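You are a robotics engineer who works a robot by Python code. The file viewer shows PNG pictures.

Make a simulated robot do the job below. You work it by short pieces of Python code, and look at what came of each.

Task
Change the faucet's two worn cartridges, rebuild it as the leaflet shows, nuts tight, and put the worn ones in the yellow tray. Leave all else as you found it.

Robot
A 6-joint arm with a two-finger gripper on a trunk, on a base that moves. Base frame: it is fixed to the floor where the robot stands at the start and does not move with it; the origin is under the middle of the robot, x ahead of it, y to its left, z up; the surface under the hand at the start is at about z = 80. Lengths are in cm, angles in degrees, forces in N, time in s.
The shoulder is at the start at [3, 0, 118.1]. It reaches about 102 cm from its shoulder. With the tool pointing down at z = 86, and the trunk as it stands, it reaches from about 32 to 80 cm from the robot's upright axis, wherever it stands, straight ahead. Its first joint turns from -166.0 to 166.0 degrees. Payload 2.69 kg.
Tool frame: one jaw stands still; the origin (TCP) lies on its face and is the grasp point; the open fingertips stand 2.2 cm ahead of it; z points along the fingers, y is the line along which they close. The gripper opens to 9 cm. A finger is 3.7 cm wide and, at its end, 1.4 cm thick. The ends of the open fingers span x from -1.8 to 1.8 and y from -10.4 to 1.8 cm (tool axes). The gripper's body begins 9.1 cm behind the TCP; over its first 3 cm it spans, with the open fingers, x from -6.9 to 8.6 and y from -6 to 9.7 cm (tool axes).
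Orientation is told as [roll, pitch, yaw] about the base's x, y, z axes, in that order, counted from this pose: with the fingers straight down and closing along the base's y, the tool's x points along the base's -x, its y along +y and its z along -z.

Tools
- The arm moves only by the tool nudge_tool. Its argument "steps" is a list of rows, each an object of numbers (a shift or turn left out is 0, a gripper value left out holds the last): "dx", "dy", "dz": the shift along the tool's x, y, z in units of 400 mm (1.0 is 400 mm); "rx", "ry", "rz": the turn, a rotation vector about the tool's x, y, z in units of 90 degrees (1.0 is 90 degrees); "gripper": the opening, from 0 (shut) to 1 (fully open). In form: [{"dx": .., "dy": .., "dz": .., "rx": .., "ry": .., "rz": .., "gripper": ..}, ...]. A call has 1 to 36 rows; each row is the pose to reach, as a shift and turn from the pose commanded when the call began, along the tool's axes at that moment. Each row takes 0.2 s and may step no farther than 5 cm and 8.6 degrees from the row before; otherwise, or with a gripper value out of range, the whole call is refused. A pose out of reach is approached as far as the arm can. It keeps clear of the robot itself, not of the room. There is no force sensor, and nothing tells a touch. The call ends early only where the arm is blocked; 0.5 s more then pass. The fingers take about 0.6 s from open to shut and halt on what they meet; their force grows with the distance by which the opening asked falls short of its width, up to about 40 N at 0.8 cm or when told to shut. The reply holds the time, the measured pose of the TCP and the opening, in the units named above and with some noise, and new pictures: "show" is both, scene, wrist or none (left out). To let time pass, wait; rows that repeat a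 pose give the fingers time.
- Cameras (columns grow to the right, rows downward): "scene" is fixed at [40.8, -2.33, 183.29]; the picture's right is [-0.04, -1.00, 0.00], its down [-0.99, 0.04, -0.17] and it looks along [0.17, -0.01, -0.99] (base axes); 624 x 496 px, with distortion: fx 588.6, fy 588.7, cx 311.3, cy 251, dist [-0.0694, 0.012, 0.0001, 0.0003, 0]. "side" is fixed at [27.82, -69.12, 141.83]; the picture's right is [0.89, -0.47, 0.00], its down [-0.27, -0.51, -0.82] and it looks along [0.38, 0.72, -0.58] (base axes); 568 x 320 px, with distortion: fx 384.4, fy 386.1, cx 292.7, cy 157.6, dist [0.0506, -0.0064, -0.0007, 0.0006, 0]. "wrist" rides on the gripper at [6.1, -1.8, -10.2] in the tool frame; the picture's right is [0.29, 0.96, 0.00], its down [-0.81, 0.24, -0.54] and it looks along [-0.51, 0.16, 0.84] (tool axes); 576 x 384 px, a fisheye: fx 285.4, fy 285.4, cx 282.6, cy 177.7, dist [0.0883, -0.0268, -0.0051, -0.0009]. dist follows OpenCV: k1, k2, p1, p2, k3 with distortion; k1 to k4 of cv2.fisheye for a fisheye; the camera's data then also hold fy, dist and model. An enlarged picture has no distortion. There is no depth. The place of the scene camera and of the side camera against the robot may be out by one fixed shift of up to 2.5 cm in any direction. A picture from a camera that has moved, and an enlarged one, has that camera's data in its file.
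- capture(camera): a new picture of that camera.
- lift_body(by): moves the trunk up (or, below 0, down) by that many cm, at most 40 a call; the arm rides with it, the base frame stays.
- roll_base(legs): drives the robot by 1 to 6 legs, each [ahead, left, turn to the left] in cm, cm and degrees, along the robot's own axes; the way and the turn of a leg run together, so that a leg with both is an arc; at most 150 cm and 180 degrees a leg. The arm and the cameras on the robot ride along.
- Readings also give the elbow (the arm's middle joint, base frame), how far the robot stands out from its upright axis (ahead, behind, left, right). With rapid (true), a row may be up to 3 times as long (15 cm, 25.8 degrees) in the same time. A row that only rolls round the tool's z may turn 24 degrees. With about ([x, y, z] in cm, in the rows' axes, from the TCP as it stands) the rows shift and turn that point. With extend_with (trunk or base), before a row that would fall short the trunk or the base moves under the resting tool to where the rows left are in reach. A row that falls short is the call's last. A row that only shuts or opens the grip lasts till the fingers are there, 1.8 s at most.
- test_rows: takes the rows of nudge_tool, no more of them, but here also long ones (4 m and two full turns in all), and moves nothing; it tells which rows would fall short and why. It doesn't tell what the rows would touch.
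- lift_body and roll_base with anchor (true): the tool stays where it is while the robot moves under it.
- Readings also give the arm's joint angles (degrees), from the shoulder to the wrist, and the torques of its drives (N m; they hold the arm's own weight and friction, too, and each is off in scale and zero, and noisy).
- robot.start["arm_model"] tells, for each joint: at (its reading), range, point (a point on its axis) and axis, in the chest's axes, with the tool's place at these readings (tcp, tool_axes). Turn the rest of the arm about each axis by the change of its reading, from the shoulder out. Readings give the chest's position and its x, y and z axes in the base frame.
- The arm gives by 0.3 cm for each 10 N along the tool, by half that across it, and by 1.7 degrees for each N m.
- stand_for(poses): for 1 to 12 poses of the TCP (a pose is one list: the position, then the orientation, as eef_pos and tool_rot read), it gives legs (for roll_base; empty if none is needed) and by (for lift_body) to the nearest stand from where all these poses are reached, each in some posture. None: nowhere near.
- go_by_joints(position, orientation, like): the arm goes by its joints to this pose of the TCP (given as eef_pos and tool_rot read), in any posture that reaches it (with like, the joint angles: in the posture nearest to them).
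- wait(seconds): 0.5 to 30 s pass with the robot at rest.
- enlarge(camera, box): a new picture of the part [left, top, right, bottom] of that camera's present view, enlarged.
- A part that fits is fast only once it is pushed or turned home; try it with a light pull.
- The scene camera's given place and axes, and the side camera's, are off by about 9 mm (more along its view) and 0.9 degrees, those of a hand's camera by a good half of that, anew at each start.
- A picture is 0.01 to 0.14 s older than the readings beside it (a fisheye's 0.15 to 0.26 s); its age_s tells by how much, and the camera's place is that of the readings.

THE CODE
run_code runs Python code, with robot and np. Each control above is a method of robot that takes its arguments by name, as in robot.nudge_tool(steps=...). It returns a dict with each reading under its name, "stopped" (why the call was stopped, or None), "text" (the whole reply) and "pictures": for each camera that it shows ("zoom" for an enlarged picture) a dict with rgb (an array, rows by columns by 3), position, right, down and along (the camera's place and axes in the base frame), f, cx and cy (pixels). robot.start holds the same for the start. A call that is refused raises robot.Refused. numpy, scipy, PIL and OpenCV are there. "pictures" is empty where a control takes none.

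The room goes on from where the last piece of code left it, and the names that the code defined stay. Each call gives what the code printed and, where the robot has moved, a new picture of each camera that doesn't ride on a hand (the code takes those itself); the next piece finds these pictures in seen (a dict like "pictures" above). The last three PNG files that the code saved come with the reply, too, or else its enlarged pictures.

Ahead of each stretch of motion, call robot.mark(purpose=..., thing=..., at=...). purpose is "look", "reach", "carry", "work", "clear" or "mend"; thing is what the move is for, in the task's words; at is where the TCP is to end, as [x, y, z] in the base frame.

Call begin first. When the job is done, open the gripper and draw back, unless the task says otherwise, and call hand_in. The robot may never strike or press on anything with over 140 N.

Request:
begin()

```text
The code runs in /workdir/runs/start0.
t: 0.0
eef_pos: [31.61, 32.07, 104.45]
tool_rot: [-0.2, 0.2, 0.0]
width: 9.0
joint angles: [-48.2, 18.8, 0.0, 123.9, 0.0, 37.3, 48.2]
joint torques: [0.58, -19.03, -1.22, -7.45, -0.01, -0.11, 0.02]
elbow: [13.94, 12.42, 155.12]
trunk travel left (down, up): [-25.0, 29.0]
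robot x, y, heading: [-0.03, -0.55, 0.0]
stands out: [40.7, 27.0, 43.1, 27.0]
chest position: [0.18, 0.14, 118.6]
chest axes: [[1.0, 0.0, -0.0018], [0.0, 1.0, -0.0015], [0.0018, 0.0015, 1.0]]
at 0 s; pictures: scene, side
```

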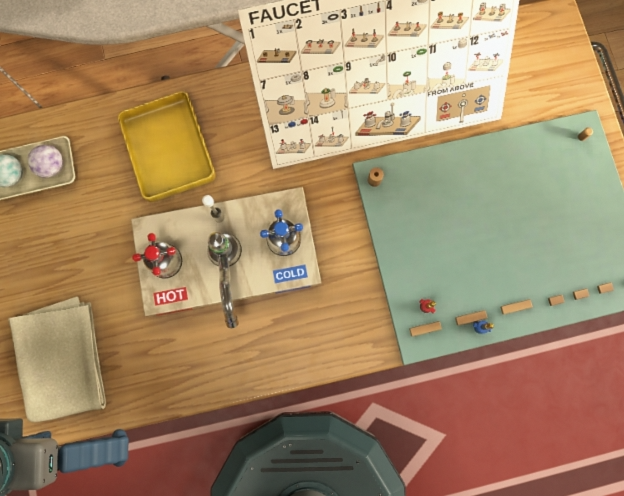

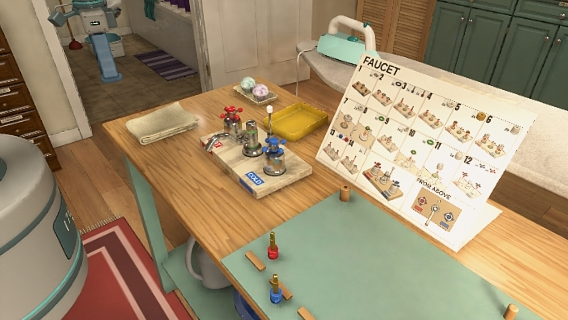

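```python
import numpy as np
from PIL import Image
print(robot.start.keys())
print(robot.start['arm_model'])
def sv(p,n):
    Image.fromarray(np.asarray(p['rgb']).astype(np.uint8)).save(n)
def zoom(cam,box,n):
    r=robot.enlarge(camera=cam,box=box)
    p=r['pictures']['zoom']
    sv(p,n); return p
z=zoom('side',[310,45,550,255],'a.png'); print(z['rgb'].shape, {k:v for k,v in z.items() if k!='rgb'})
z=zoom('scene',[235,0,525,175],'b.png')
z=zoom('scene',[120,175,330,335],'c.png')
```

```text
dict_keys(['stopped', 'text', 't', 'eef_pos', 'tool_rot', 'width', 'joint angles', 'joint torques', 'elbow', 'trunk travel left (down, up)', 'robot x, y, heading', 'stands out', 'chest position', 'chest axes', 'pictures', 'arm_model'])
{'at': [-48.2, 18.81, 0.0, 123.89, -0.02, 37.25, 48.21], 'range': [[-164.0, 164.0], [-84.0, 118.0], [0.0, 0.0], [2.0, 147.0], [-164.0, 164.0], [-115.0, 115.0], [-172.0, 172.0]], 'point': [[2.82, -0.15, -17.74], [2.79, -0.18, -0.43], [5.38, 2.73, 11.1], [13.93, 12.3, 36.73], [20.88, 20.07, 29.62], [31.21, 31.6, 9.41], [31.22, 31.61, 2.41]], 'axis': [[0.0018, 0.0015, -1.0], [-0.7454, 0.6666, -0.0003], [0.0, 0.0, 0.0], [-0.7454, 0.6666, -0.0003], [0.4054, 0.453, -0.794], [-0.7456, 0.6663, -0.0006], [0.0026, 0.0021, -1.0]], 'slides': [False, False, False, False, False, False, False], 'tcp': [31.27, 31.65, -14.39], 'tool_axes': [[-1.0, -0.0001, -0.0026], [-0.0001, 1.0, 0.0021], [0.0026, 0.0021, -1.0]]}
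(319, 568, 3) {'position': array([ 27.82, -69.12, 141.83]), 'right': array([ 0.8853, -0.465 ,  0.    ]), 'down': array([-0.2694, -0.5129, -0.8151]), 'along': array([ 0.3791,  0.7216, -0.5793]), 'f': 589.1, 'cx': 127.6, 'cy': 170.9, 'age_s': 0.105}
at 0 s; pictures: a.png, b.png, c.png
```

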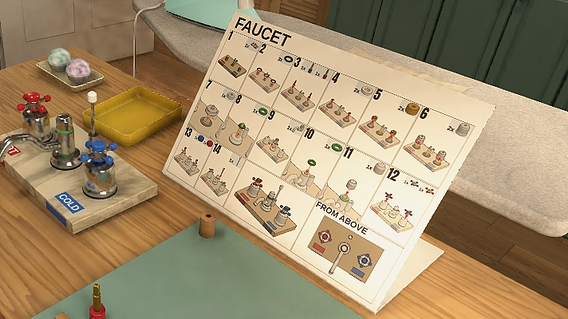

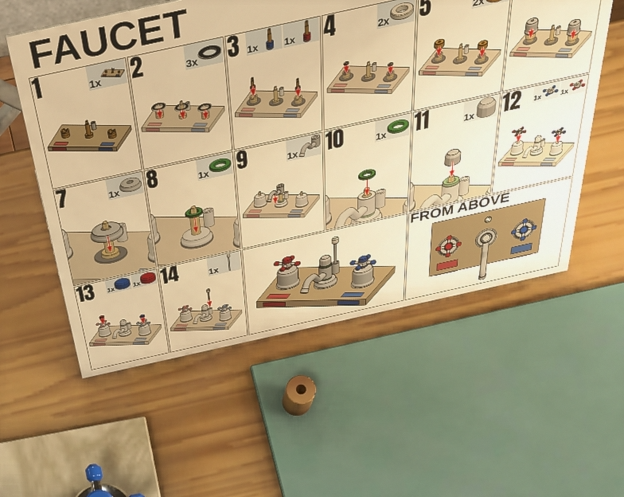

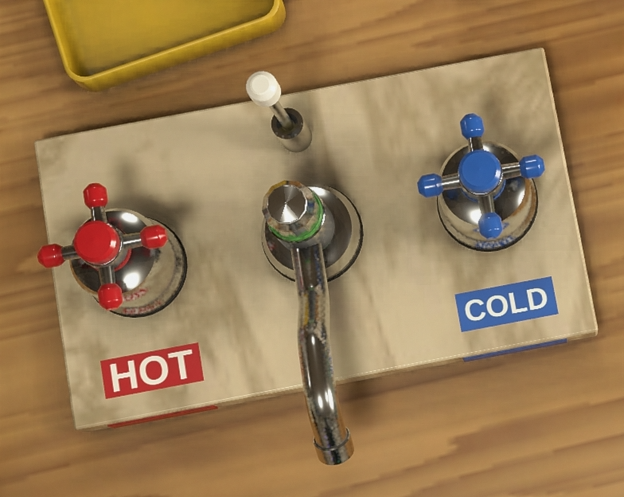

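```python
z=zoom('scene',[245,10,345,90],'a.png')
z=zoom('scene',[335,0,435,75],'b.png')
z=zoom('scene',[420,0,520,75],'c.png')
```

```text
at 0 s; pictures: a.png, b.png, c.png
```

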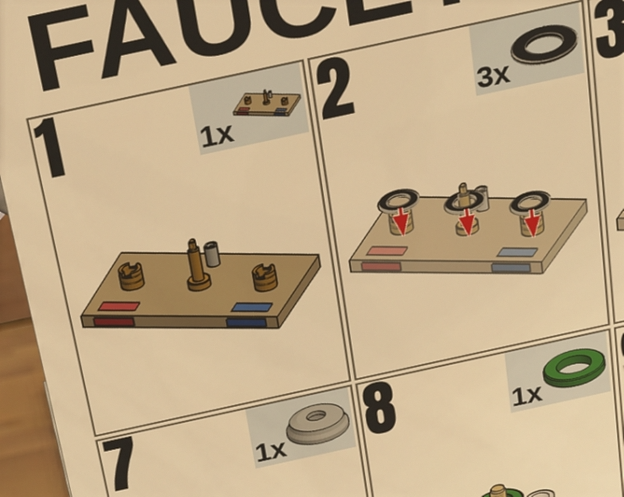

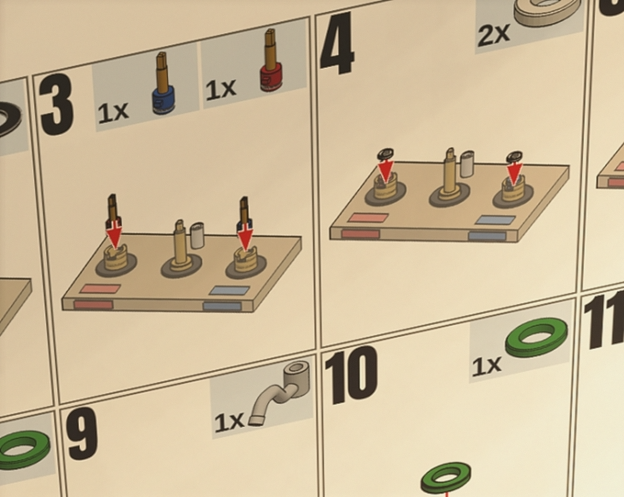

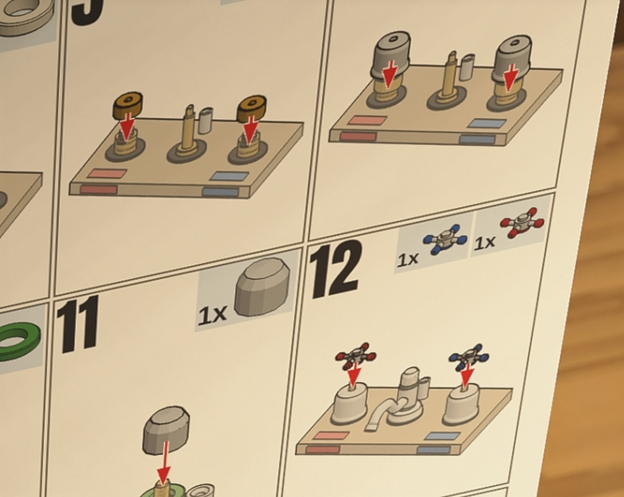

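```python
z=zoom('scene',[255,75,355,165],'a.png')
z=zoom('scene',[340,50,440,145],'b.png')
z=zoom('scene',[420,30,520,130],'c.png')
```

```text
at 0 s; pictures: a.png, b.png, c.png
```

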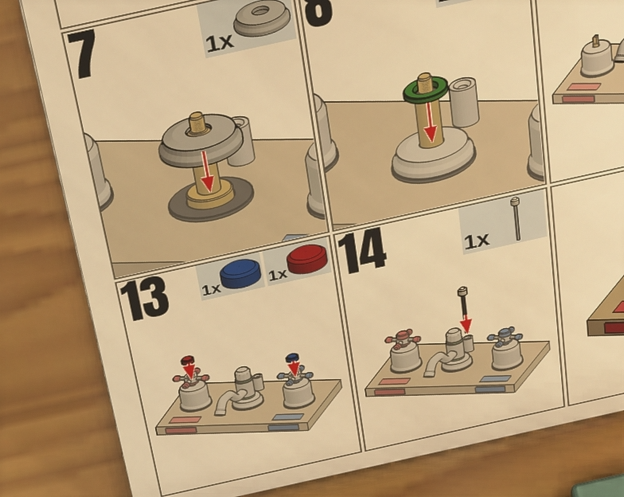

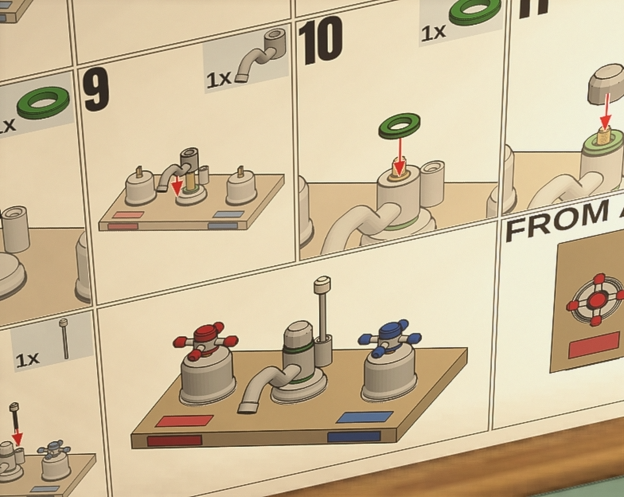

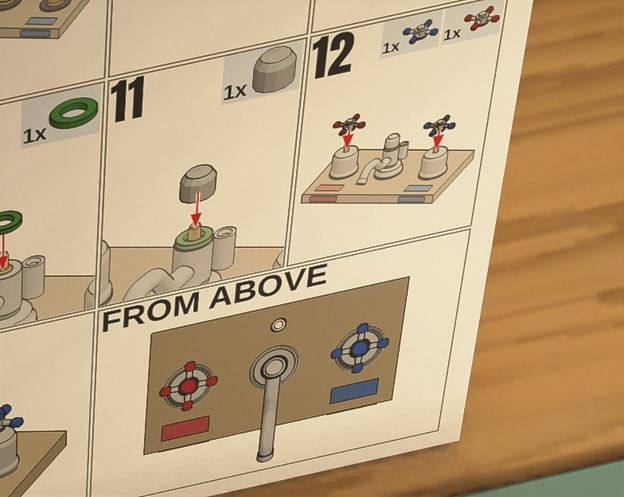

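```python
z=zoom('side',[345,65,450,125],'a.png')
z=zoom('side',[425,90,535,160],'b.png')
z=zoom('side',[195,95,320,200],'c.png')
```

```text
at 0 s; pictures: a.png, b.png, c.png
```

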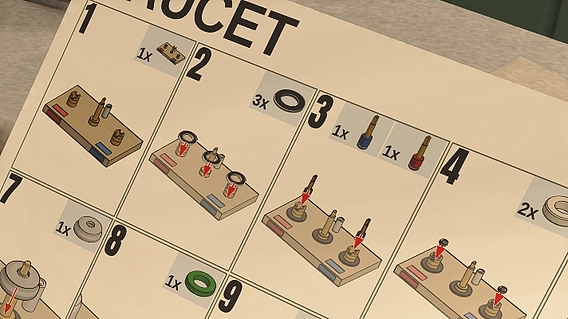

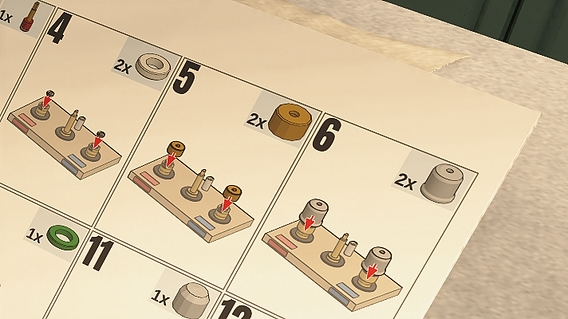

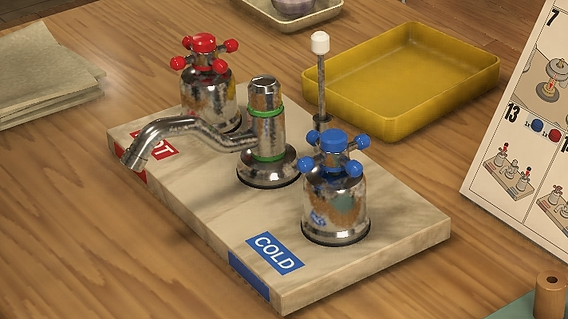

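```python
z=zoom('scene',[400,275,520,355],'a.png')
z=zoom('side',[225,220,335,320],'b.png')
z=zoom('scene',[340,100,624,370],'c.png')
```

```text
at 0 s; pictures: a.png, b.png, c.png
```

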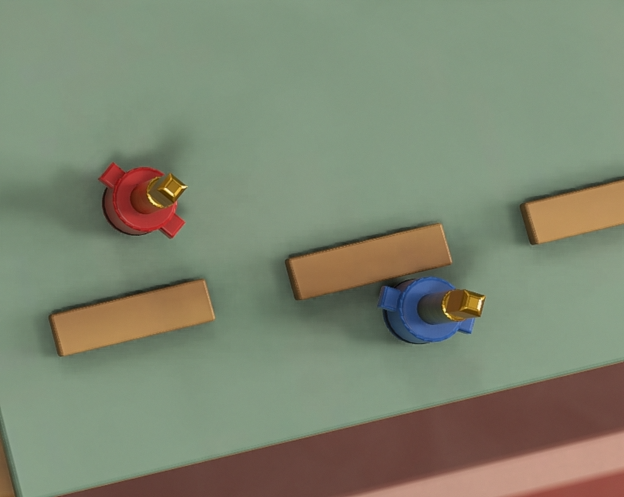

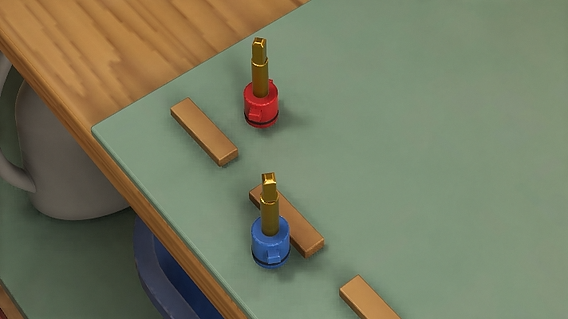

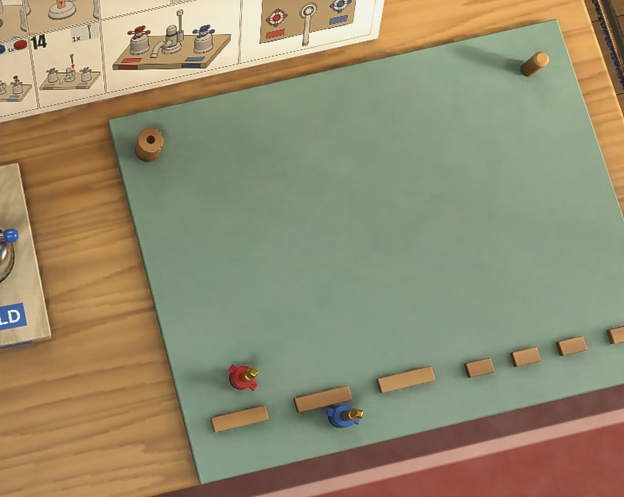

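```python
z=zoom('scene',[340,3,390,53],'a.png')
z=zoom('side',[380,83,430,113],'b.png')
z=zoom('scene',[250,35,310,75],'c.png')
```

```text
at 0 s; pictures: a.png, b.png, c.png
```

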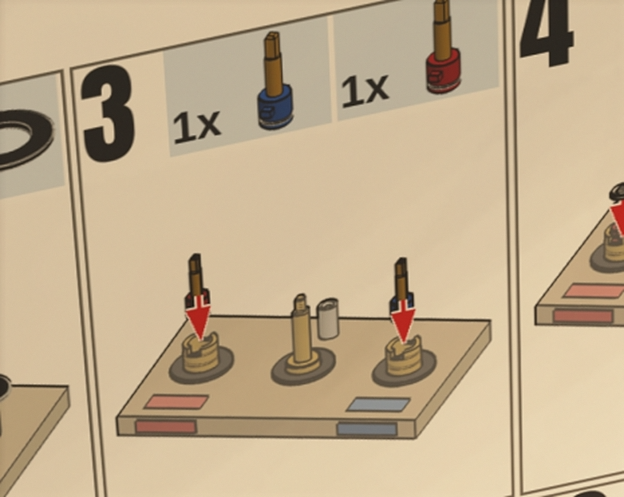

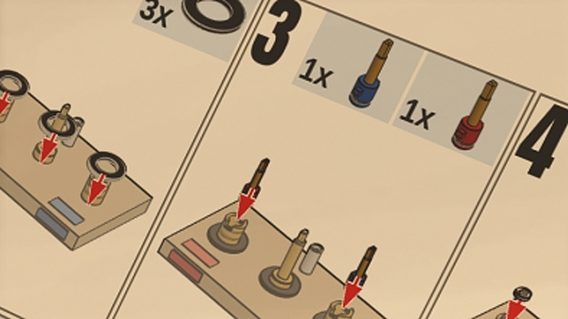

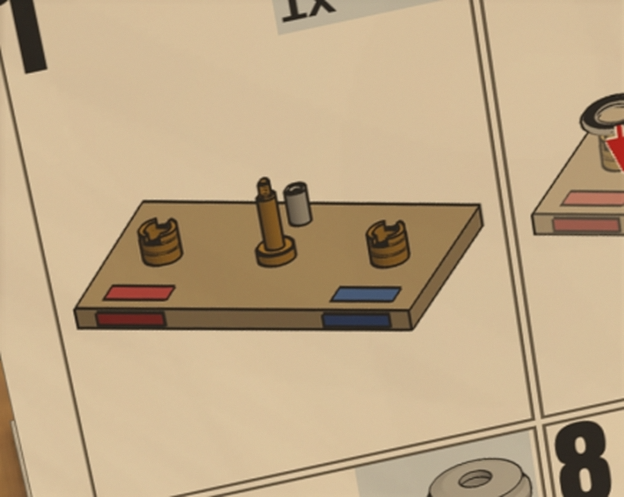

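```python
import cv2
from scipy.spatial.transform import Rotation as Rot
r=robot.capture(camera='wrist'); w0=r['pictures']['wrist']; sv(w0,'a.png'); print({k:v for k,v in w0.items() if k!='rgb'})
print(r['text'])
zg=zoom('scene',[0,400,140,496],'b.png'); print({k:v for k,v in zg.items() if k!='rgb'})
zs=zoom('side',[205,95,305,185],'c.png'); print({k:v for k,v in zs.items() if k!='rgb'})
for k,p in robot.start['pictures'].items(): print(k,{a:b for a,b in p.items() if a!='rgb'})
```

```text
{'position': array([ 25.64,  30.05, 114.67]), 'right': array([-0.289 ,  0.9573, -0.002 ]), 'down': array([0.8077, 0.2449, 0.5363]), 'along': array([ 0.5139,  0.1534, -0.844 ]), 'f': 285.4, 'cx': 282.6, 'cy': 177.7, 'fy': 285.4, 'dist': array([ 0.0883, -0.0268, -0.0051, -0.0009]), 'model': 'fisheye', 'age_s': 0.223}
taken
{'position': array([ 40.8 ,  -2.33, 183.29]), 'right': array([-0.038 , -0.9993,  0.    ]), 'down': array([-0.9852,  0.0375, -0.1675]), 'along': array([ 0.1674, -0.0064, -0.9859]), 'f': 2478.3, 'cx': 1353.0, 'cy': -600.9, 'age_s': 0.09}
{'position': array([ 27.82, -69.12, 141.83]), 'right': array([ 0.8853, -0.465 ,  0.    ]), 'down': array([-0.2694, -0.5129, -0.8151]), 'along': array([ 0.3791,  0.7216, -0.5793]), 'f': 1370.5, 'cx': 418.0, 'cy': 221.8, 'age_s': 0.105}
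scene {'position': array([ 40.8 ,  -2.33, 183.29]), 'right': array([-0.038 , -0.9993,  0.    ]), 'down': array([-0.9852,  0.0375, -0.1675]), 'along': array([ 0.1674, -0.0064, -0.9859]), 'f': 588.6, 'cx': 311.3, 'cy': 251.0, 'fy': 588.7, 'dist': array([-0.0694,  0.012 ,  0.0001,  0.0003,  0.    ]), 'model': 'radial', 'age_s': 0.09}
wrist {'position': array([ 25.64,  30.05, 114.67]), 'right': array([-0.289 ,  0.9573, -0.002 ]), 'down': array([0.8077, 0.2449, 0.5363]), 'along': array([ 0.5139,  0.1534, -0.844 ]), 'f': 285.4, 'cx': 282.6, 'cy': 177.7, 'fy': 285.4, 'dist': array([ 0.0883, -0.0268, -0.0051, -0.0009]), 'model': 'fisheye', 'age_s': 0.223}
side {'position': array([ 27.82, -69.12, 141.83]), 'right': array([ 0.8853, -0.465 ,  0.    ]), 'down': array([-0.2694, -0.5129, -0.8151]), 'along': array([ 0.3791,  0.7216, -0.5793]), 'f': 384.4, 'cx': 292.7, 'cy': 157.6, 'fy': 386.1, 'dist': array([ 0.0506, -0.0064, -0.0007,  0.0006,  0.    ]), 'model': 'radial', 'age_s': 0.105}
at 0 s; pictures: a.png, b.png, c.png
```

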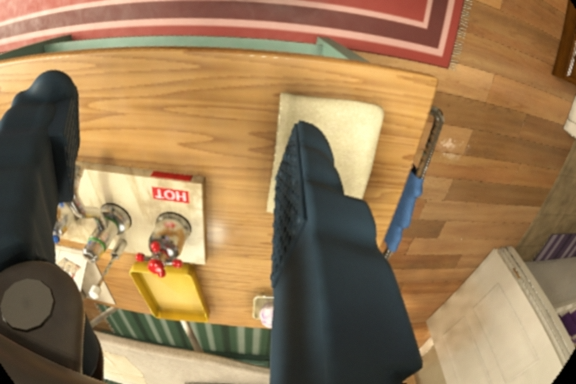

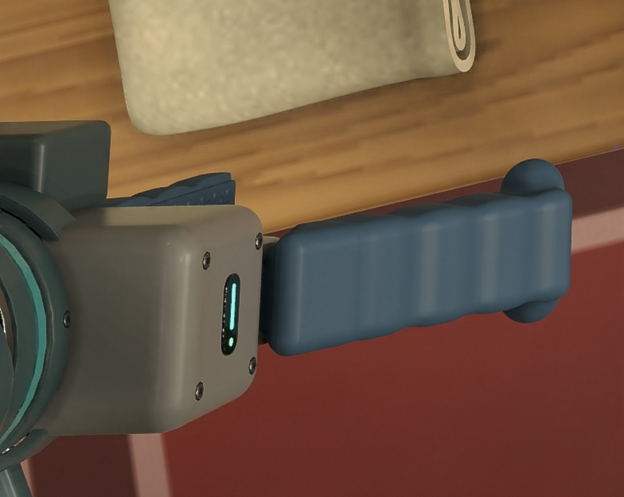

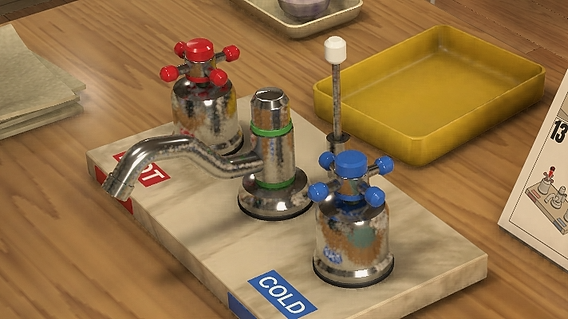

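```python
def ray(p,u,v):
    m=p.get('model')
    if m=='fisheye':
        xy=cv2.fisheye.undistortPoints(np.array([[[u,v]]],float),np.array([[p['f'],0,p['cx']],[0,p['fy'],p['cy']],[0,0,1]]),np.array(p['dist'],float))[0,0]
    elif m=='radial':
        xy=cv2.undistortPoints(np.array([[[u,v]]],float),np.array([[p['f'],0,p['cx']],[0,p['fy'],p['cy']],[0,0,1]]),np.array(p['dist'],float))[0,0]
    else:
        xy=np.array([(u-p['cx'])/p['f'],(v-p['cy'])/p['f']])
    d=xy[0]*np.array(p['right'])+xy[1]*np.array(p['down'])+np.array(p['along'])
    return np.array(p['position'],float),d/np.linalg.norm(d)
def proj(p,X):
    X=np.atleast_2d(np.array(X,float))-np.array(p['position'])
    c=np.stack([X@np.array(p['right']),X@np.array(p['down']),X@np.array(p['along'])],1)
    m=p.get('model')
    K=np.array([[p['f'],0,p['cx']],[0,p.get('fy',p['f']),p['cy']],[0,0,1]])
    if m=='fisheye':
        uv=cv2.fisheye.projectPoints(c[None],np.zeros(3),np.zeros(3),K,np.array(p['dist'],float))[0][0]
    elif m=='radial':
        uv=cv2.projectPoints(c,np.zeros(3),np.zeros(3),K,np.array(p['dist'],float))[0][:,0]
    else:
        uv=np.stack([c[:,0]/c[:,2]*p['f']+p['cx'],c[:,1]/c[:,2]*p['f']+p['cy']],1)
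    return uv
def onz(p,u,v,z):
    o,d=ray(p,u,v); return o+d*(z-o[2])/d[2]
def tri(*obs):
    A=np.zeros((3,3));b=np.zeros(3);rs=[]
    for p,u,v in obs:
        o,d=ray(p,u,v);M=np.eye(3)-np.outer(d,d);A+=M;b+=M@o;rs.append((o,M))
    X=np.linalg.solve(A,b)
    return X,[round(float(np.linalg.norm(M@(X-o))),2) for o,M in rs]
np.set_printoptions(precision=2,suppress=True,linewidth=150)
z1=zoom('wrist',[0,40,200,384],'a.png'); print({k:v for k,v in z1.items() if k!='rgb'})
z2=zoom('wrist',[220,90,440,384],'b.png')
z3=zoom('wrist',[60,160,220,300],'c.png')
```

```text
{'position': array([ 25.64,  30.05, 114.67]), 'right': array([-0.29,  0.96, -0.  ]), 'down': array([0.81, 0.24, 0.54]), 'along': array([ 0.51,  0.15, -0.84]), 'f': 199.0, 'cx': 426.5, 'cy': 149.1, 'age_s': 0.223}
at 0 s; pictures: a.png, b.png, c.png
```

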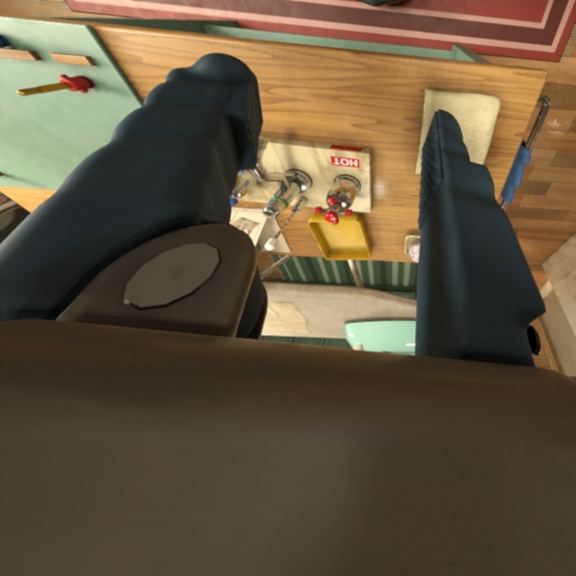

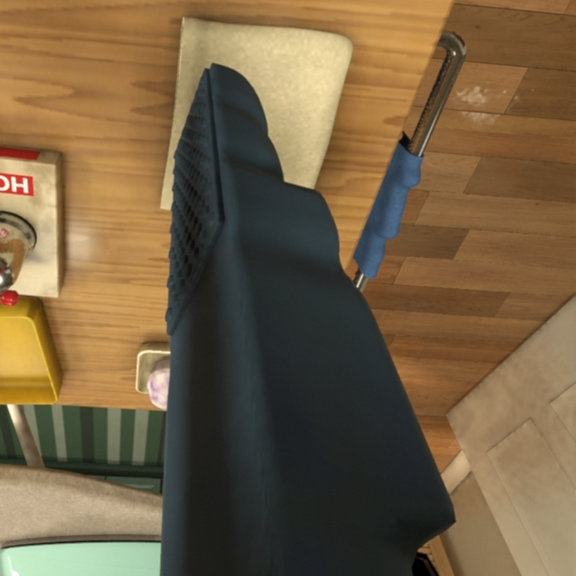

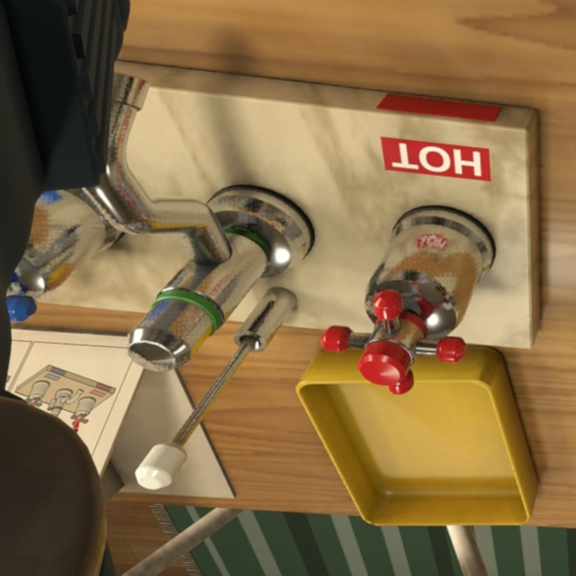

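```python
S1=zoom('scene',[120,175,330,335],'a.png')
D1=zoom('side',[190,95,320,205],'b.png')
W1=z3
from PIL import ImageDraw
def show(p,n,scale=2,pts=None,crop=None,grid=50):
    im=Image.fromarray(np.asarray(p['rgb']).astype(np.uint8))
    x0,y0=0,0
    if crop: im=im.crop(crop);x0,y0=crop[:2]
    W,H=im.size
    im=im.resize((int(W*scale),int(H*scale)),Image.BICUBIC)
    d=ImageDraw.Draw(im)
    if grid:
        for x in range((x0//grid+1)*grid,x0+W,grid):
            X=(x-x0+.5)*scale; d.line([(X,0),(X,8)],fill=(0,255,255)); d.text((X+2,8),str(x),fill=(0,255,255))
        for y in range((y0//grid+1)*grid,y0+H,grid):
            Y=(y-y0+.5)*scale; d.line([(0,Y),(8,Y)],fill=(0,255,255)); d.text((10,Y-4),str(y),fill=(0,255,255))
    if pts is not None:
        for q in np.atleast_2d(pts):
            X,Y=(q[0]-x0+.5)*scale,(q[1]-y0+.5)*scale
            d.ellipse([X-1.5,Y-1.5,X+1.5,Y+1.5],fill=(255,0,255))
    im.save(n)
show(S1,'a.png');show(D1,'b.png');show(W1,'c.png')
```

```text
at 0 s; pictures: a.png, b.png, c.png
```

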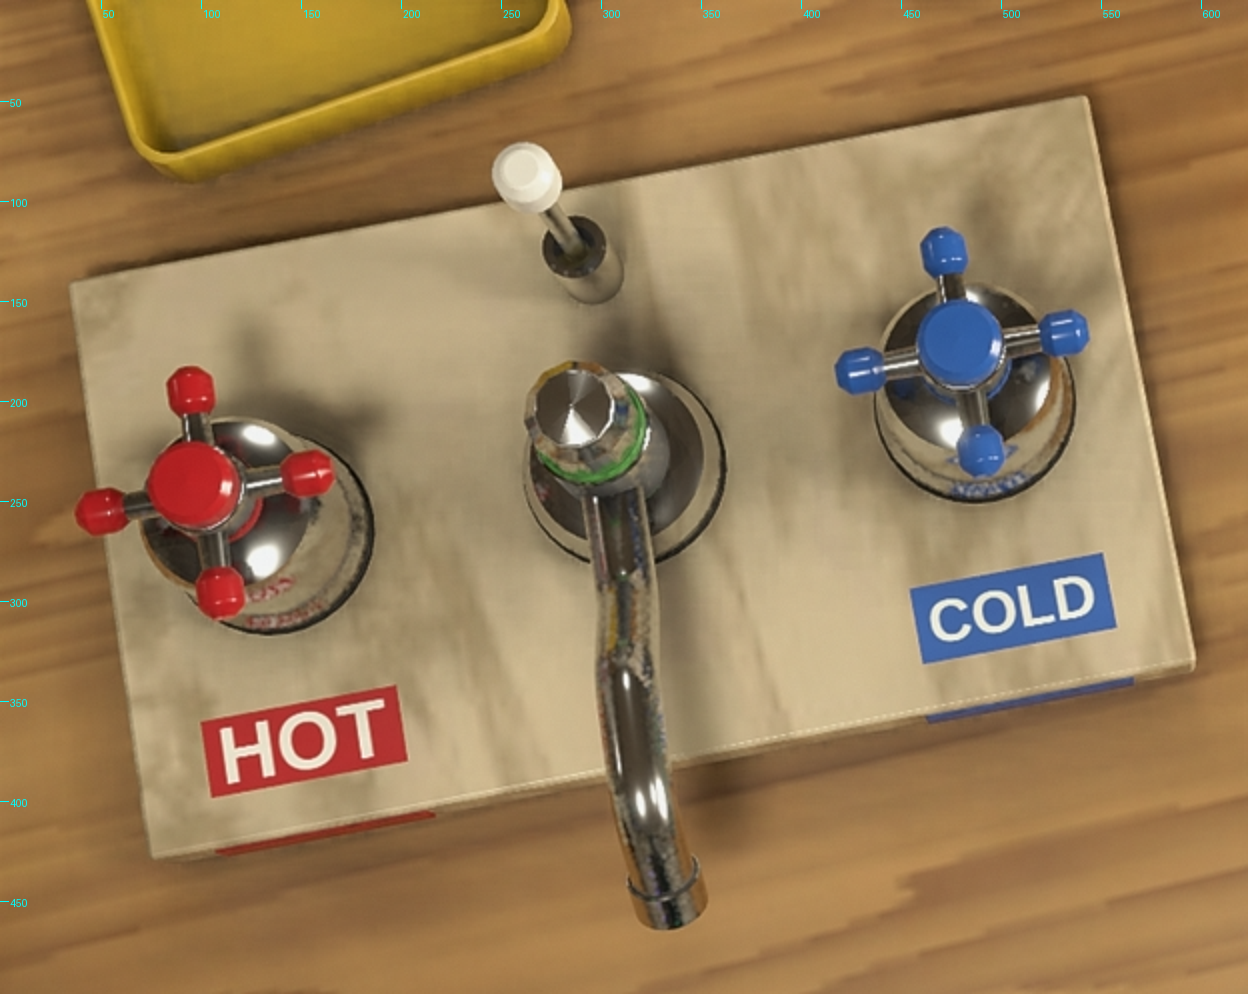

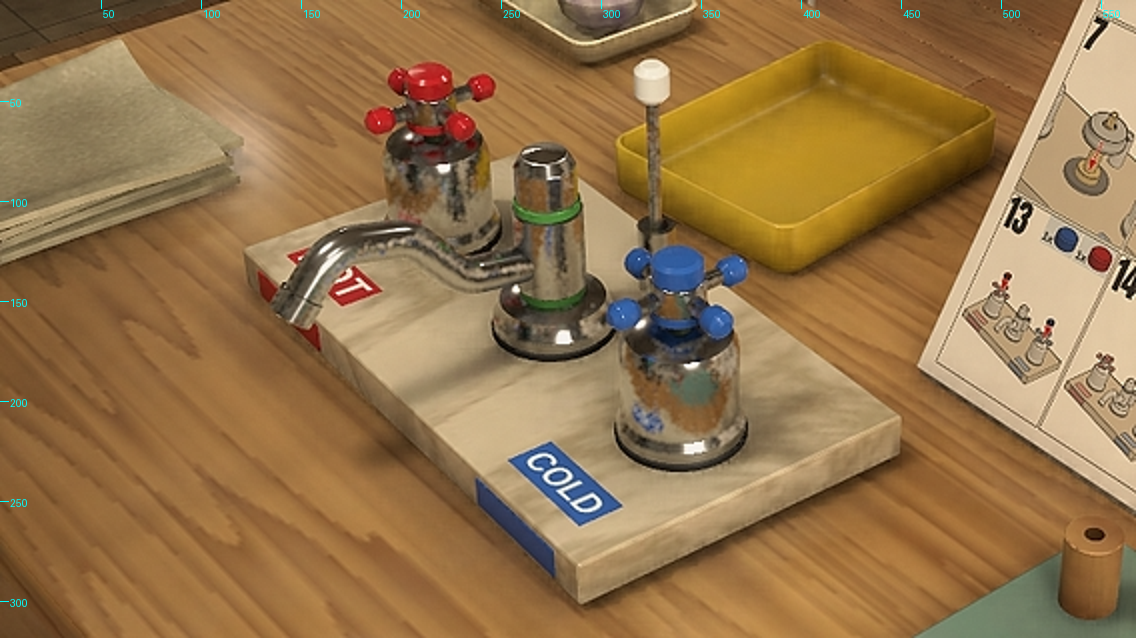

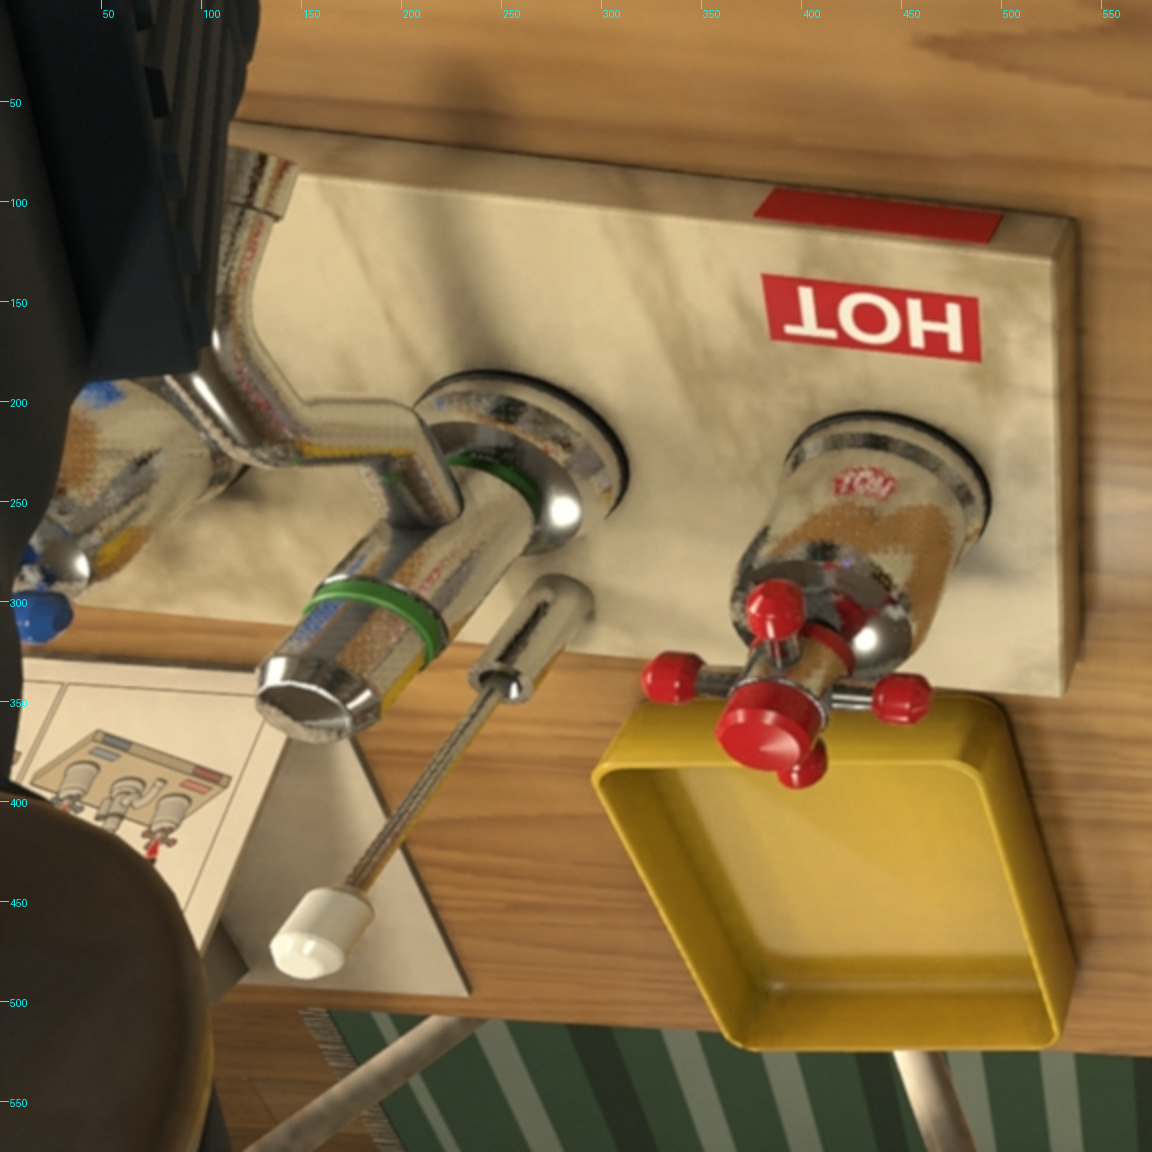

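```python
def h(x,y,s=2,x0=0,y0=0): return (x/s-.5+x0,y/s-.5+y0)
oS=dict(bFL=(151,857),bFR=(1193,664),bBR=(1086,97),bBL=(71,284),hBL=(201,721),hBR=(397,685),hFR=(407,761),hFL=(211,798),cBL=(910,589),cBR=(1103,553),cFR=(1116,628),cFL=(922,664),
 rL=(100,511),rR=(308,473),rB=(190,389),rF=(220,592),rC=(190,484),uL=(860,370),uR=(1064,332),uB=(944,251),uF=(980,450),uC=(958,341),knob=(525,173),sp=(574,405))
oD=dict(bFL=(245,250),bFR=(580,564),bBR=(900,417),cFL=(508,459),cBL=(551,441),cBR=(623,505),cFR=(582,526),hBR=(383,292),hFR=(343,307),rF=(380,121),rR=(461,126),rB=(482,87),rL=(401,81),rC=(428,72),
 uF=(624,314),uR=(716,321),uB=(733,270),uL=(639,263),uC=(677,258),knob=(651,66),sp=(545,154))
oW=dict(bFL=(1056,260),bBL=(1062,695),hFL=(979,297),hFR=(761,273),hBR=(771,339),hBL=(982,362),rF=(775,607),rL=(902,699),rR=(671,678),rB=(803,765),rC=(762,738),knob=(306,957),sp=(304,709))
for k in oS:
    s=k+': '
    if k in oD: s+=' SD '+str(tri((S1,*h(*oS[k])),(D1,*h(*oD[k]))))
    if k in oW: s+=' SW '+str(tri((S1,*h(*oS[k])),(W1,*h(*oW[k]))))
    print(s.replace('array',''))
```

```text
bFL:  SD (([47.68, 26.06, 82.3 ]), [0.1, 0.1]) SW (([47.77, 25.65, 84.57]), [0.28, 0.28])
bFR:  SD (([52.27, -4.38, 83.14]), [0.12, 0.12])
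bBR:  SD (([69.02, -1.76, 83.07]), [0.25, 0.25])
bBL:  SW (([64.55, 28.17, 83.83]), [0.05, 0.05])
hBL:  SW (([51.58, 24.28, 84.43]), [0.25, 0.25])
hBR:  SD (([52.35, 18.87, 82.61]), [0.13, 0.13]) SW (([52.55, 18.87, 84.11]), [0.41, 0.41])
hFR:  SD (([50.19, 18.58, 82.58]), [0.06, 0.06]) SW (([50.37, 18.57, 84.24]), [0.44, 0.44])
hFL:  SW (([49.39, 23.97, 84.59]), [0.3, 0.3])
cBL:  SD (([54.63,  3.82, 83.01]), [0.05, 0.05])
cBR:  SD (([55.47, -1.85, 83.2 ]), [0.03, 0.03])
cFR:  SD (([53.37, -2.17, 83.09]), [0.07, 0.07])
cFL:  SD (([52.47,  3.52, 83.  ]), [0.0, 0.0])
rL:  SD (([56.49, 25.46, 89.81]), [0.24, 0.24]) SW (([56.5 , 25.04, 91.18]), [0.04, 0.04])
rR:  SD (([57.36, 19.76, 89.91]), [0.18, 0.18]) SW (([57.45, 19.65, 90.99]), [0.2, 0.2])
rB:  SD (([59.76, 23.04, 89.83]), [0.26, 0.26]) SW (([59.85, 22.81, 90.98]), [0.14, 0.14])
rF:  SD (([54.2 , 22.16, 89.81]), [0.17, 0.17]) SW (([54.26, 21.93, 91.07]), [0.15, 0.15])
rC:  SD (([56.89, 22.53, 91.57]), [0.17, 0.17]) SW (([56.95, 22.35, 92.51]), [0.12, 0.12])
uL:  SD (([59.6 ,  4.61, 90.24]), [0.17, 0.17])
uR:  SD (([60.45, -1.  , 90.38]), [0.14, 0.14])
uB:  SD (([62.85,  2.22, 90.28]), [0.16, 0.16])
uF:  SD (([57.35,  1.38, 90.25]), [0.07, 0.07])
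uC:  SD (([60.03,  1.82, 91.93]), [0.09, 0.09])
knob:  SD (([64.28, 12.99, 94.56]), [0.23, 0.23]) SW (([64.64, 13.18, 94.72]), [0.32, 0.32])
sp:  SD (([58.58, 12.16, 91.97]), [0.17, 0.17]) SW (([58.87, 12.33, 92.4 ]), [0.34, 0.34])
at 0 s; pictures: none, as the robot has not moved
```

```python
R0=np.diag([-1.,1,-1])
def Rof(rpy): return Rot.from_euler('xyz',rpy,degrees=True).as_matrix()@R0
Ps=np.array(robot.start['eef_pos']);Rs=Rof(robot.start['tool_rot'])
print(Rs.T@(w0['position']-Ps), Rs.T@w0['right'],Rs.T@w0['down'],Rs.T@w0['along'])
def totool(p,P,R):
    q=dict(p); q['position']=R.T@(np.array(p['position'])-P)
    for k in('right','down','along'): q[k]=R.T@np.array(p[k])
    return q
wt=totool(w0,Ps,Rs)
def onx(p,u,v,x):
    o,d=ray(p,u,v); return o+d*(x-o[0])/d[0]
def ony(p,u,v,y):
    o,d=ray(p,u,v); return o+d*(y-o[1])/d[1]
for n,uv in dict(pivot=(27,305),mtip=(73,88),mtip2=(78,110),mpadend=(70,200),ftip=(299,123),fpadend=(303,200),fpadfar=(273,275)).items():
    print(n,onx(wt,*uv,1.8),onx(wt,*uv,1.2),onx(wt,*uv,-1.8))
za=zoom('wrist',[0,60,130,220],'a.png')
zb=zoom('wrist',[250,110,380,290],'b.png')
zc=zoom('scene',[30,415,134,496],'c.png')
```

```text
[  6.01  -2.06 -10.19] [ 0.29  0.96 -0.  ] [-0.81  0.24 -0.54] [-0.52  0.16  0.84]
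pivot [ 1.8  -4.77 -8.65] [ 1.2  -5.15 -8.43] [-1.8  -7.09 -7.33]
mtip [ 1.8  -9.11 -0.77] [  1.2  -10.12   0.57] [ -1.8  -15.15   7.29]
mtip2 [ 1.8  -7.71 -2.4 ] [ 1.2  -8.52 -1.29] [ -1.8  -12.55   4.27]
mpadend [ 1.8  -5.34 -6.24] [ 1.2  -5.81 -5.68] [-1.8  -8.15 -2.86]
ftip [ 1.8  -0.04  1.37] [1.2  0.25 3.02] [-1.8   1.68 11.27]
fpadend [ 1.8  -0.22 -4.18] [ 1.2   0.04 -3.32] [-1.8   1.35  0.96]
fpadfar [ 1.8  -0.97 -6.81] [ 1.2  -0.82 -6.32] [-1.8  -0.05 -3.91]
at 0 s; pictures: a.png, b.png, c.png
```

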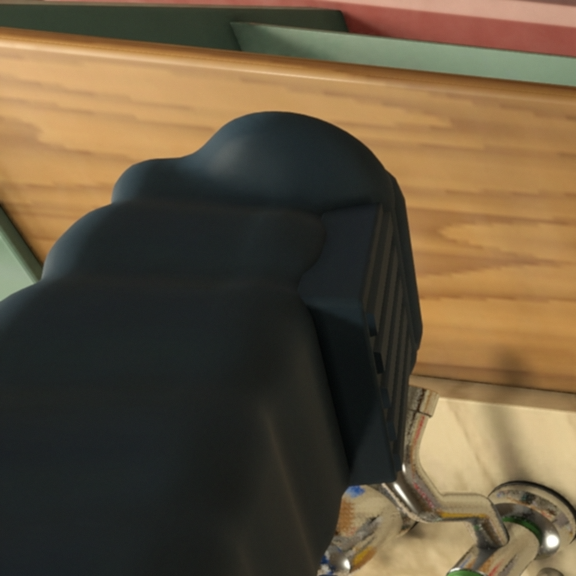

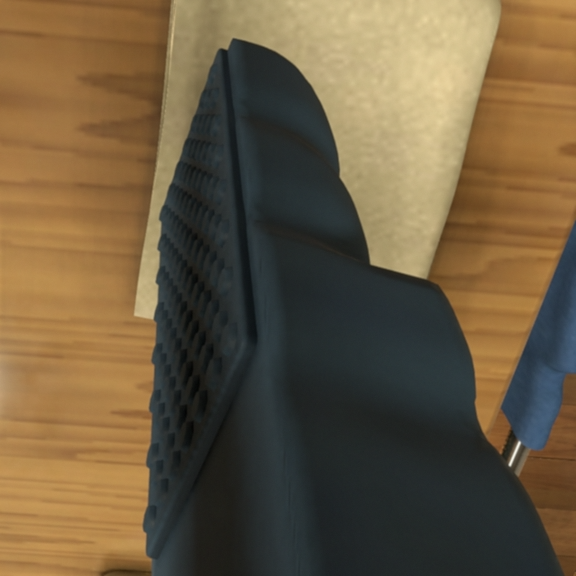

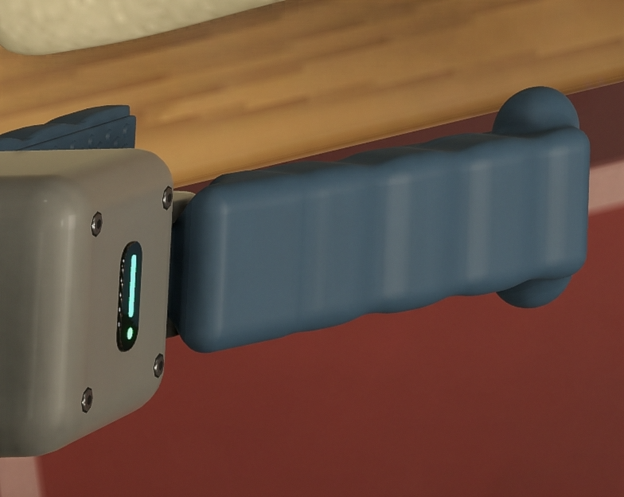

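```python
for i in range(6):
    r=robot.capture(camera='wrist'); p=r['pictures']['wrist']
    print({k:v for k,v in r.items() if k not in('pictures',)}, p['position'], np.round(p['right'],4).tolist(), np.round(p['along'],4).tolist(),p['age_s'])
print(robot.start['text'])
import inspect
print([m for m in dir(robot) if not m.startswith('_')])
r=robot.test_rows(steps=[dict(dx=-0.6,dy=-0.15,dz=0.1)]); print(r['text'])
```

```text
{'stopped': None, 'text': 'taken', 'taken': ''} [ 25.64  30.05 114.67] [-0.289, 0.9573, -0.002] [0.5139, 0.1534, -0.844] 0.223
{'stopped': None, 'text': 'taken', 'taken': ''} [ 25.64  30.05 114.67] [-0.289, 0.9573, -0.002] [0.5139, 0.1534, -0.844] 0.223
{'stopped': None, 'text': 'taken', 'taken': ''} [ 25.64  30.05 114.67] [-0.289, 0.9573, -0.002] [0.5139, 0.1534, -0.844] 0.223
{'stopped': None, 'text': 'taken', 'taken': ''} [ 25.64  30.05 114.67] [-0.289, 0.9573, -0.002] [0.5139, 0.1534, -0.844] 0.223
{'stopped': None, 'text': 'taken', 'taken': ''} [ 25.64  30.05 114.67] [-0.289, 0.9573, -0.002] [0.5139, 0.1534, -0.844] 0.223
{'stopped': None, 'text': 'taken', 'taken': ''} [ 25.64  30.05 114.67] [-0.289, 0.9573, -0.002] [0.5139, 0.1534, -0.844] 0.223
t: 0.0
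eef_pos: [31.61, 32.07, 104.45]
tool_rot: [-0.2, 0.2, 0.0]
width: 9.0
joint angles: [-48.2, 18.8, 0.0, 123.9, 0.0, 37.3, 48.2]
joint torques: [0.58, -19.03, -1.22, -7.45, -0.01, -0.11, 0.02]
elbow: [13.94, 12.42, 155.12]
trunk travel left (down, up): [-25.0, 29.0]
robot x, y, heading: [-0.03, -0.55, 0.0]
stands out: [40.7, 27.0, 43.1, 27.0]
chest position: [0.18, 0.14, 118.6]
chest axes: [[1.0, 0.0, -0.0018], [0.0, 1.0, -0.0015], [0.0018, 0.0015, 1.0]]
['Refused', 'start']
every row is in reach
at 0 s; pictures: scene, side
```

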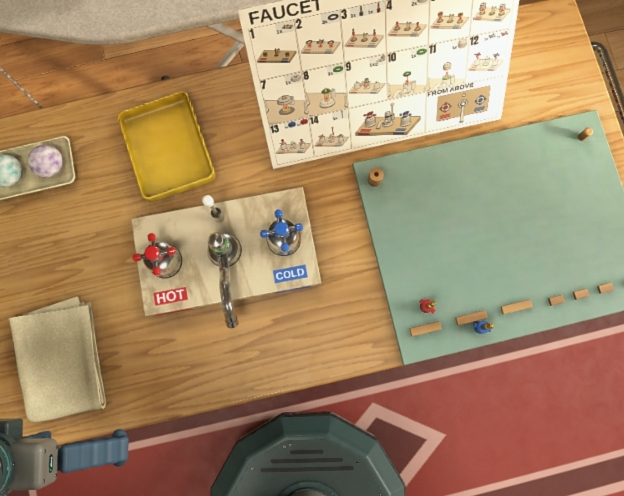

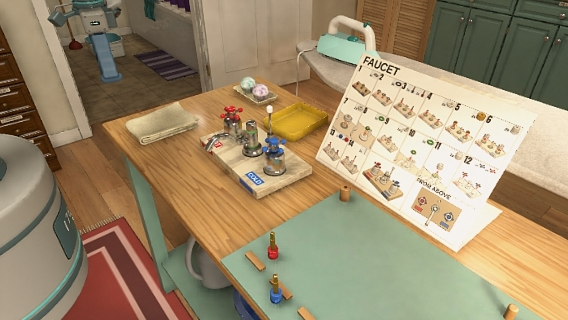

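```python
import time, pickle
ST=dict(P=np.array([31.55,31.9,104.45]),R=Rof([0,0,0]),yaw=0.0,g=9.0)
LOG=[]; WP={}
def Ry(yaw): return Rof([0,0,yaw])
def ty(yaw): return Ry(yaw)[:,1]
def tx(yaw): return Ry(yaw)[:,0]
def send(poses,about=None,verbose=True,**kw):
    """poses: list of (P,yaw or R,g in cm)"""
    rows=[]
    for P,yw,g in poses:
        R=Ry(yw) if np.isscalar(yw) else yw
        d=ST['R'].T@(np.array(P)-ST['P'])/40
        rv=Rot.from_matrix(ST['R'].T@R).as_rotvec(degrees=True)
        if np.isscalar(yw) and ST['yaw'] is not None: rv=np.array([0,0,-(yw-ST['yaw'])])
        rv=rv/90
        rows.append(dict(dx=float(d[0]),dy=float(d[1]),dz=float(d[2]),rx=float(rv[0]),ry=float(rv[1]),rz=float(rv[2]),gripper=float(np.clip(g/9,0,1))))
    r=robot.nudge_tool(steps=rows,**kw)
    P,yw,g=poses[-1]
    ST.update(P=np.array(P,float),R=Ry(yw) if np.isscalar(yw) else yw,yaw=float(yw) if np.isscalar(yw) else None,g=g)
    LOG.append(dict(P=ST['P'].copy(),R=ST['R'].copy(),yaw=ST['yaw'],g=g,r={k:v for k,v in r.items() if k!='pictures'}))
    if verbose:
        print('t',r['t'],'rows',len(rows),'stopped',r['stopped'],'| cmd',ST['P'],ST['yaw'],'| meas',r['eef_pos'],r['tool_rot'],'err',np.array(r['eef_pos'])-ST['P'],'w',r['width'])
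        print('   q',r['joint angles'],'tau',r['joint torques'],'chest',r['chest position'])
        if r['stopped']: print(r['text'])
    return r
def plan(wps,vmax=20.,acc=30.,wmax=40.,start=None):
    """wps: dicts p, yaw, g (set when the leg to it begins, or at fraction gf), r (corner radius), v (speed on the leg to it)"""
    P0,y0,g0=start if start else (ST['P'],ST['yaw'],ST['g'])
    pts=[np.r_[P0,y0]]; 
    for w in wps: pts.append(np.r_[w['p'],w.get('yaw',pts[-1][3])])
    pts=np.array(pts,float); n=len(wps)
    k=vmax/wmax
    L=[max(np.linalg.norm((pts[i+1]-pts[i])[:3]),abs(pts[i+1,3]-pts[i,3])*k,1e-6) for i in range(n)]
    rad=[0]+[min(wps[i].get('r',0),L[i]*(0.5 if i>0 else .95),L[i+1]*(0.5 if i+1<n-1 else .95)) for i in range(n-1)]+[0]
    D=[];U=[]
    for i in range(n):
        a=rad[i]/L[i]; b=1-rad[i+1]/L[i]
        for s in np.linspace(a,b,max(2,int(L[i]*(b-a)/0.02))): D.append(pts[i]+(pts[i+1]-pts[i])*s);U.append(i+min(s,.9999))
        if i<n-1 and rad[i+1]>0:
            A=pts[i]+(pts[i+1]-pts[i])*b;B=pts[i+1];c=rad[i+1]/L[i+1];C=pts[i+1]+(pts[i+2]-pts[i+1])*c
            for s in np.linspace(0,1,max(4,int(rad[i+1]*100)))[1:-1]:
                D.append((1-s)**2*A+2*s*(1-s)*B+s*s*C);U.append(i+b+(1-b+c)*s)
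    D=np.array(D);U=np.array(U)
    dD=np.diff(D,axis=0); ds=np.maximum(np.maximum(np.linalg.norm(dD[:,:3],axis=1),abs(dD[:,3])*k),1e-9)
    v=np.array([min(vmax,wps[min(int(u),n-1)].get('v',vmax)) for u in U]); v[0]=0;v[-1]=0
    for i in range(len(v)-1): v[i+1]=min(v[i+1],np.sqrt(v[i]**2+2*acc*ds[i]))
    for i in range(len(v)-2,-1,-1): v[i]=min(v[i],np.sqrt(v[i+1]**2+2*acc*ds[i]))
    t=np.r_[0,np.cumsum(ds/np.maximum((v[1:]+v[:-1])/2,1e-3))]
    N=max(1,int(np.ceil(t[-1]/0.2))); out=[]
    for tt in np.linspace(0,t[-1],N+1)[1:]:
        q=np.array([np.interp(tt,t,D[:,j]) for j in range(4)]);u=np.interp(tt,t,U)
        g=g0
        for i,w in enumerate(wps):
            if 'g' in w and u>=i+w.get('gf',0)-1e-3: g=w['g']
        out.append((q[:3],float(q[3]),g))
    return out
def go(wps,pre=[],post=[],**kw):
    ps=list(pre)+plan(wps,start=pre[-1] if pre else None,**kw)+list(post)
    r=None
    while ps:
        # keep each call within 36 rows and under 175 degrees of turn
        n=min(36,len(ps))
        while abs(ps[n-1][1]-ST['yaw'])>178: n-=1
        r=send(ps[:n]); ps=ps[n:]
        if r['stopped']: break
    return r
def wcap(name,box=None):
    r=robot.capture(camera='wrist') if box is None else robot.enlarge(camera='wrist',box=box)
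    p=r['pictures']['wrist' if box is None else 'zoom']; p=dict(p); p['cP']=ST['P'].copy(); p['cR']=ST['R'].copy(); p['li']=len(LOG)-1
    WP[name]=p; return p
for nm,p in(('w0',w0),('W1',W1),('za',za),('zb',zb)):
    p['cP']=ST['P'].copy();p['cR']=ST['R'].copy();p['li']=-1;WP[nm]=p
HOT=np.array([57.0,22.4]);COLD=np.array([60.1,1.8]);BY=8.6
tgt=np.r_[HOT,99.5]+3.9*ty(BY)
robot.mark(purpose='reach',thing='hot handle',at=tgt.tolist())
r=go([dict(p=tgt,yaw=BY,g=8.0)])
time.sleep(0.4)
w=wcap('h1'); sv(w,'a.png'); print(w['position'],ST['R'].T@(w['position']-ST['P']),ST['R'].T@w['right'],ST['R'].T@w['along'])
```

```text
t 3.0 rows 10 stopped None | cmd [56.42 26.26 99.5 ] 8.6 | meas [56.55, 26.06, 99.36] [-0.2, -0.1, 8.4] err [ 0.13 -0.2  -0.14] w 8.02
   q [-26.1, 40.9, 0.0, 93.3, -0.2, 45.6, 17.8] tau [0.91, -29.86, -0.8, -7.95, 0.09, -0.21, -0.04] chest [0.34, 0.19, 118.53]
[ 50.78  23.44 109.56] [  5.99  -1.94 -10.06] [0.29 0.96 0.  ] [-0.51  0.15  0.84]
at 3 s; pictures: scene, side, a.png
```

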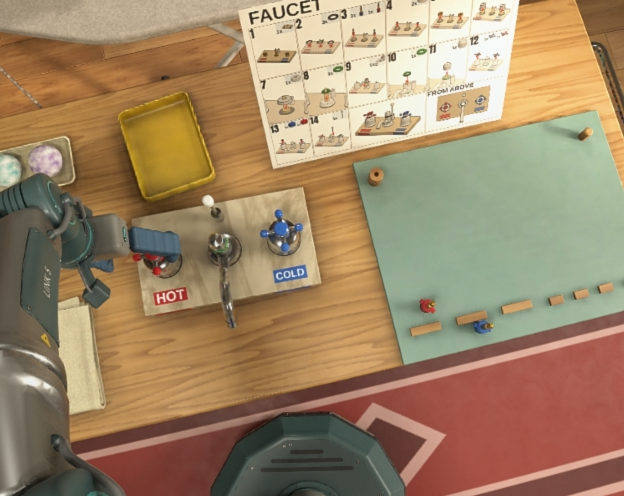

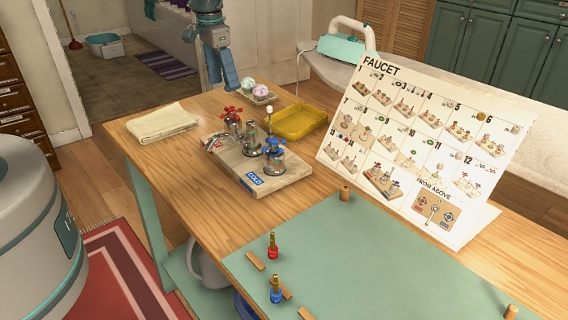

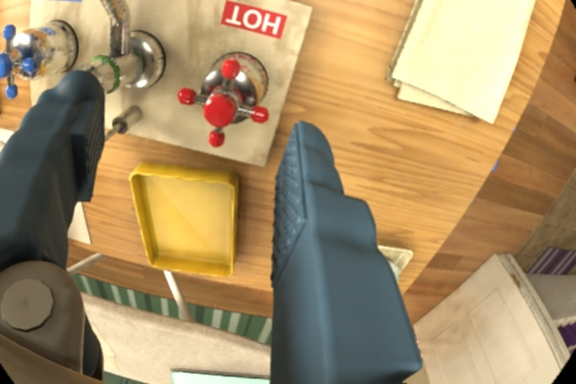

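```python
p=wcap('h1z',[150,0,320,170]); show(p,'a.png')
p=wcap('h1y',[0,0,170,170]); show(p,'b.png')
Dg=zoom('side',[180,15,275,110],'c.png'); show(Dg,'c.png')
```

```text
at 3 s; pictures: a.png, b.png, c.png
```

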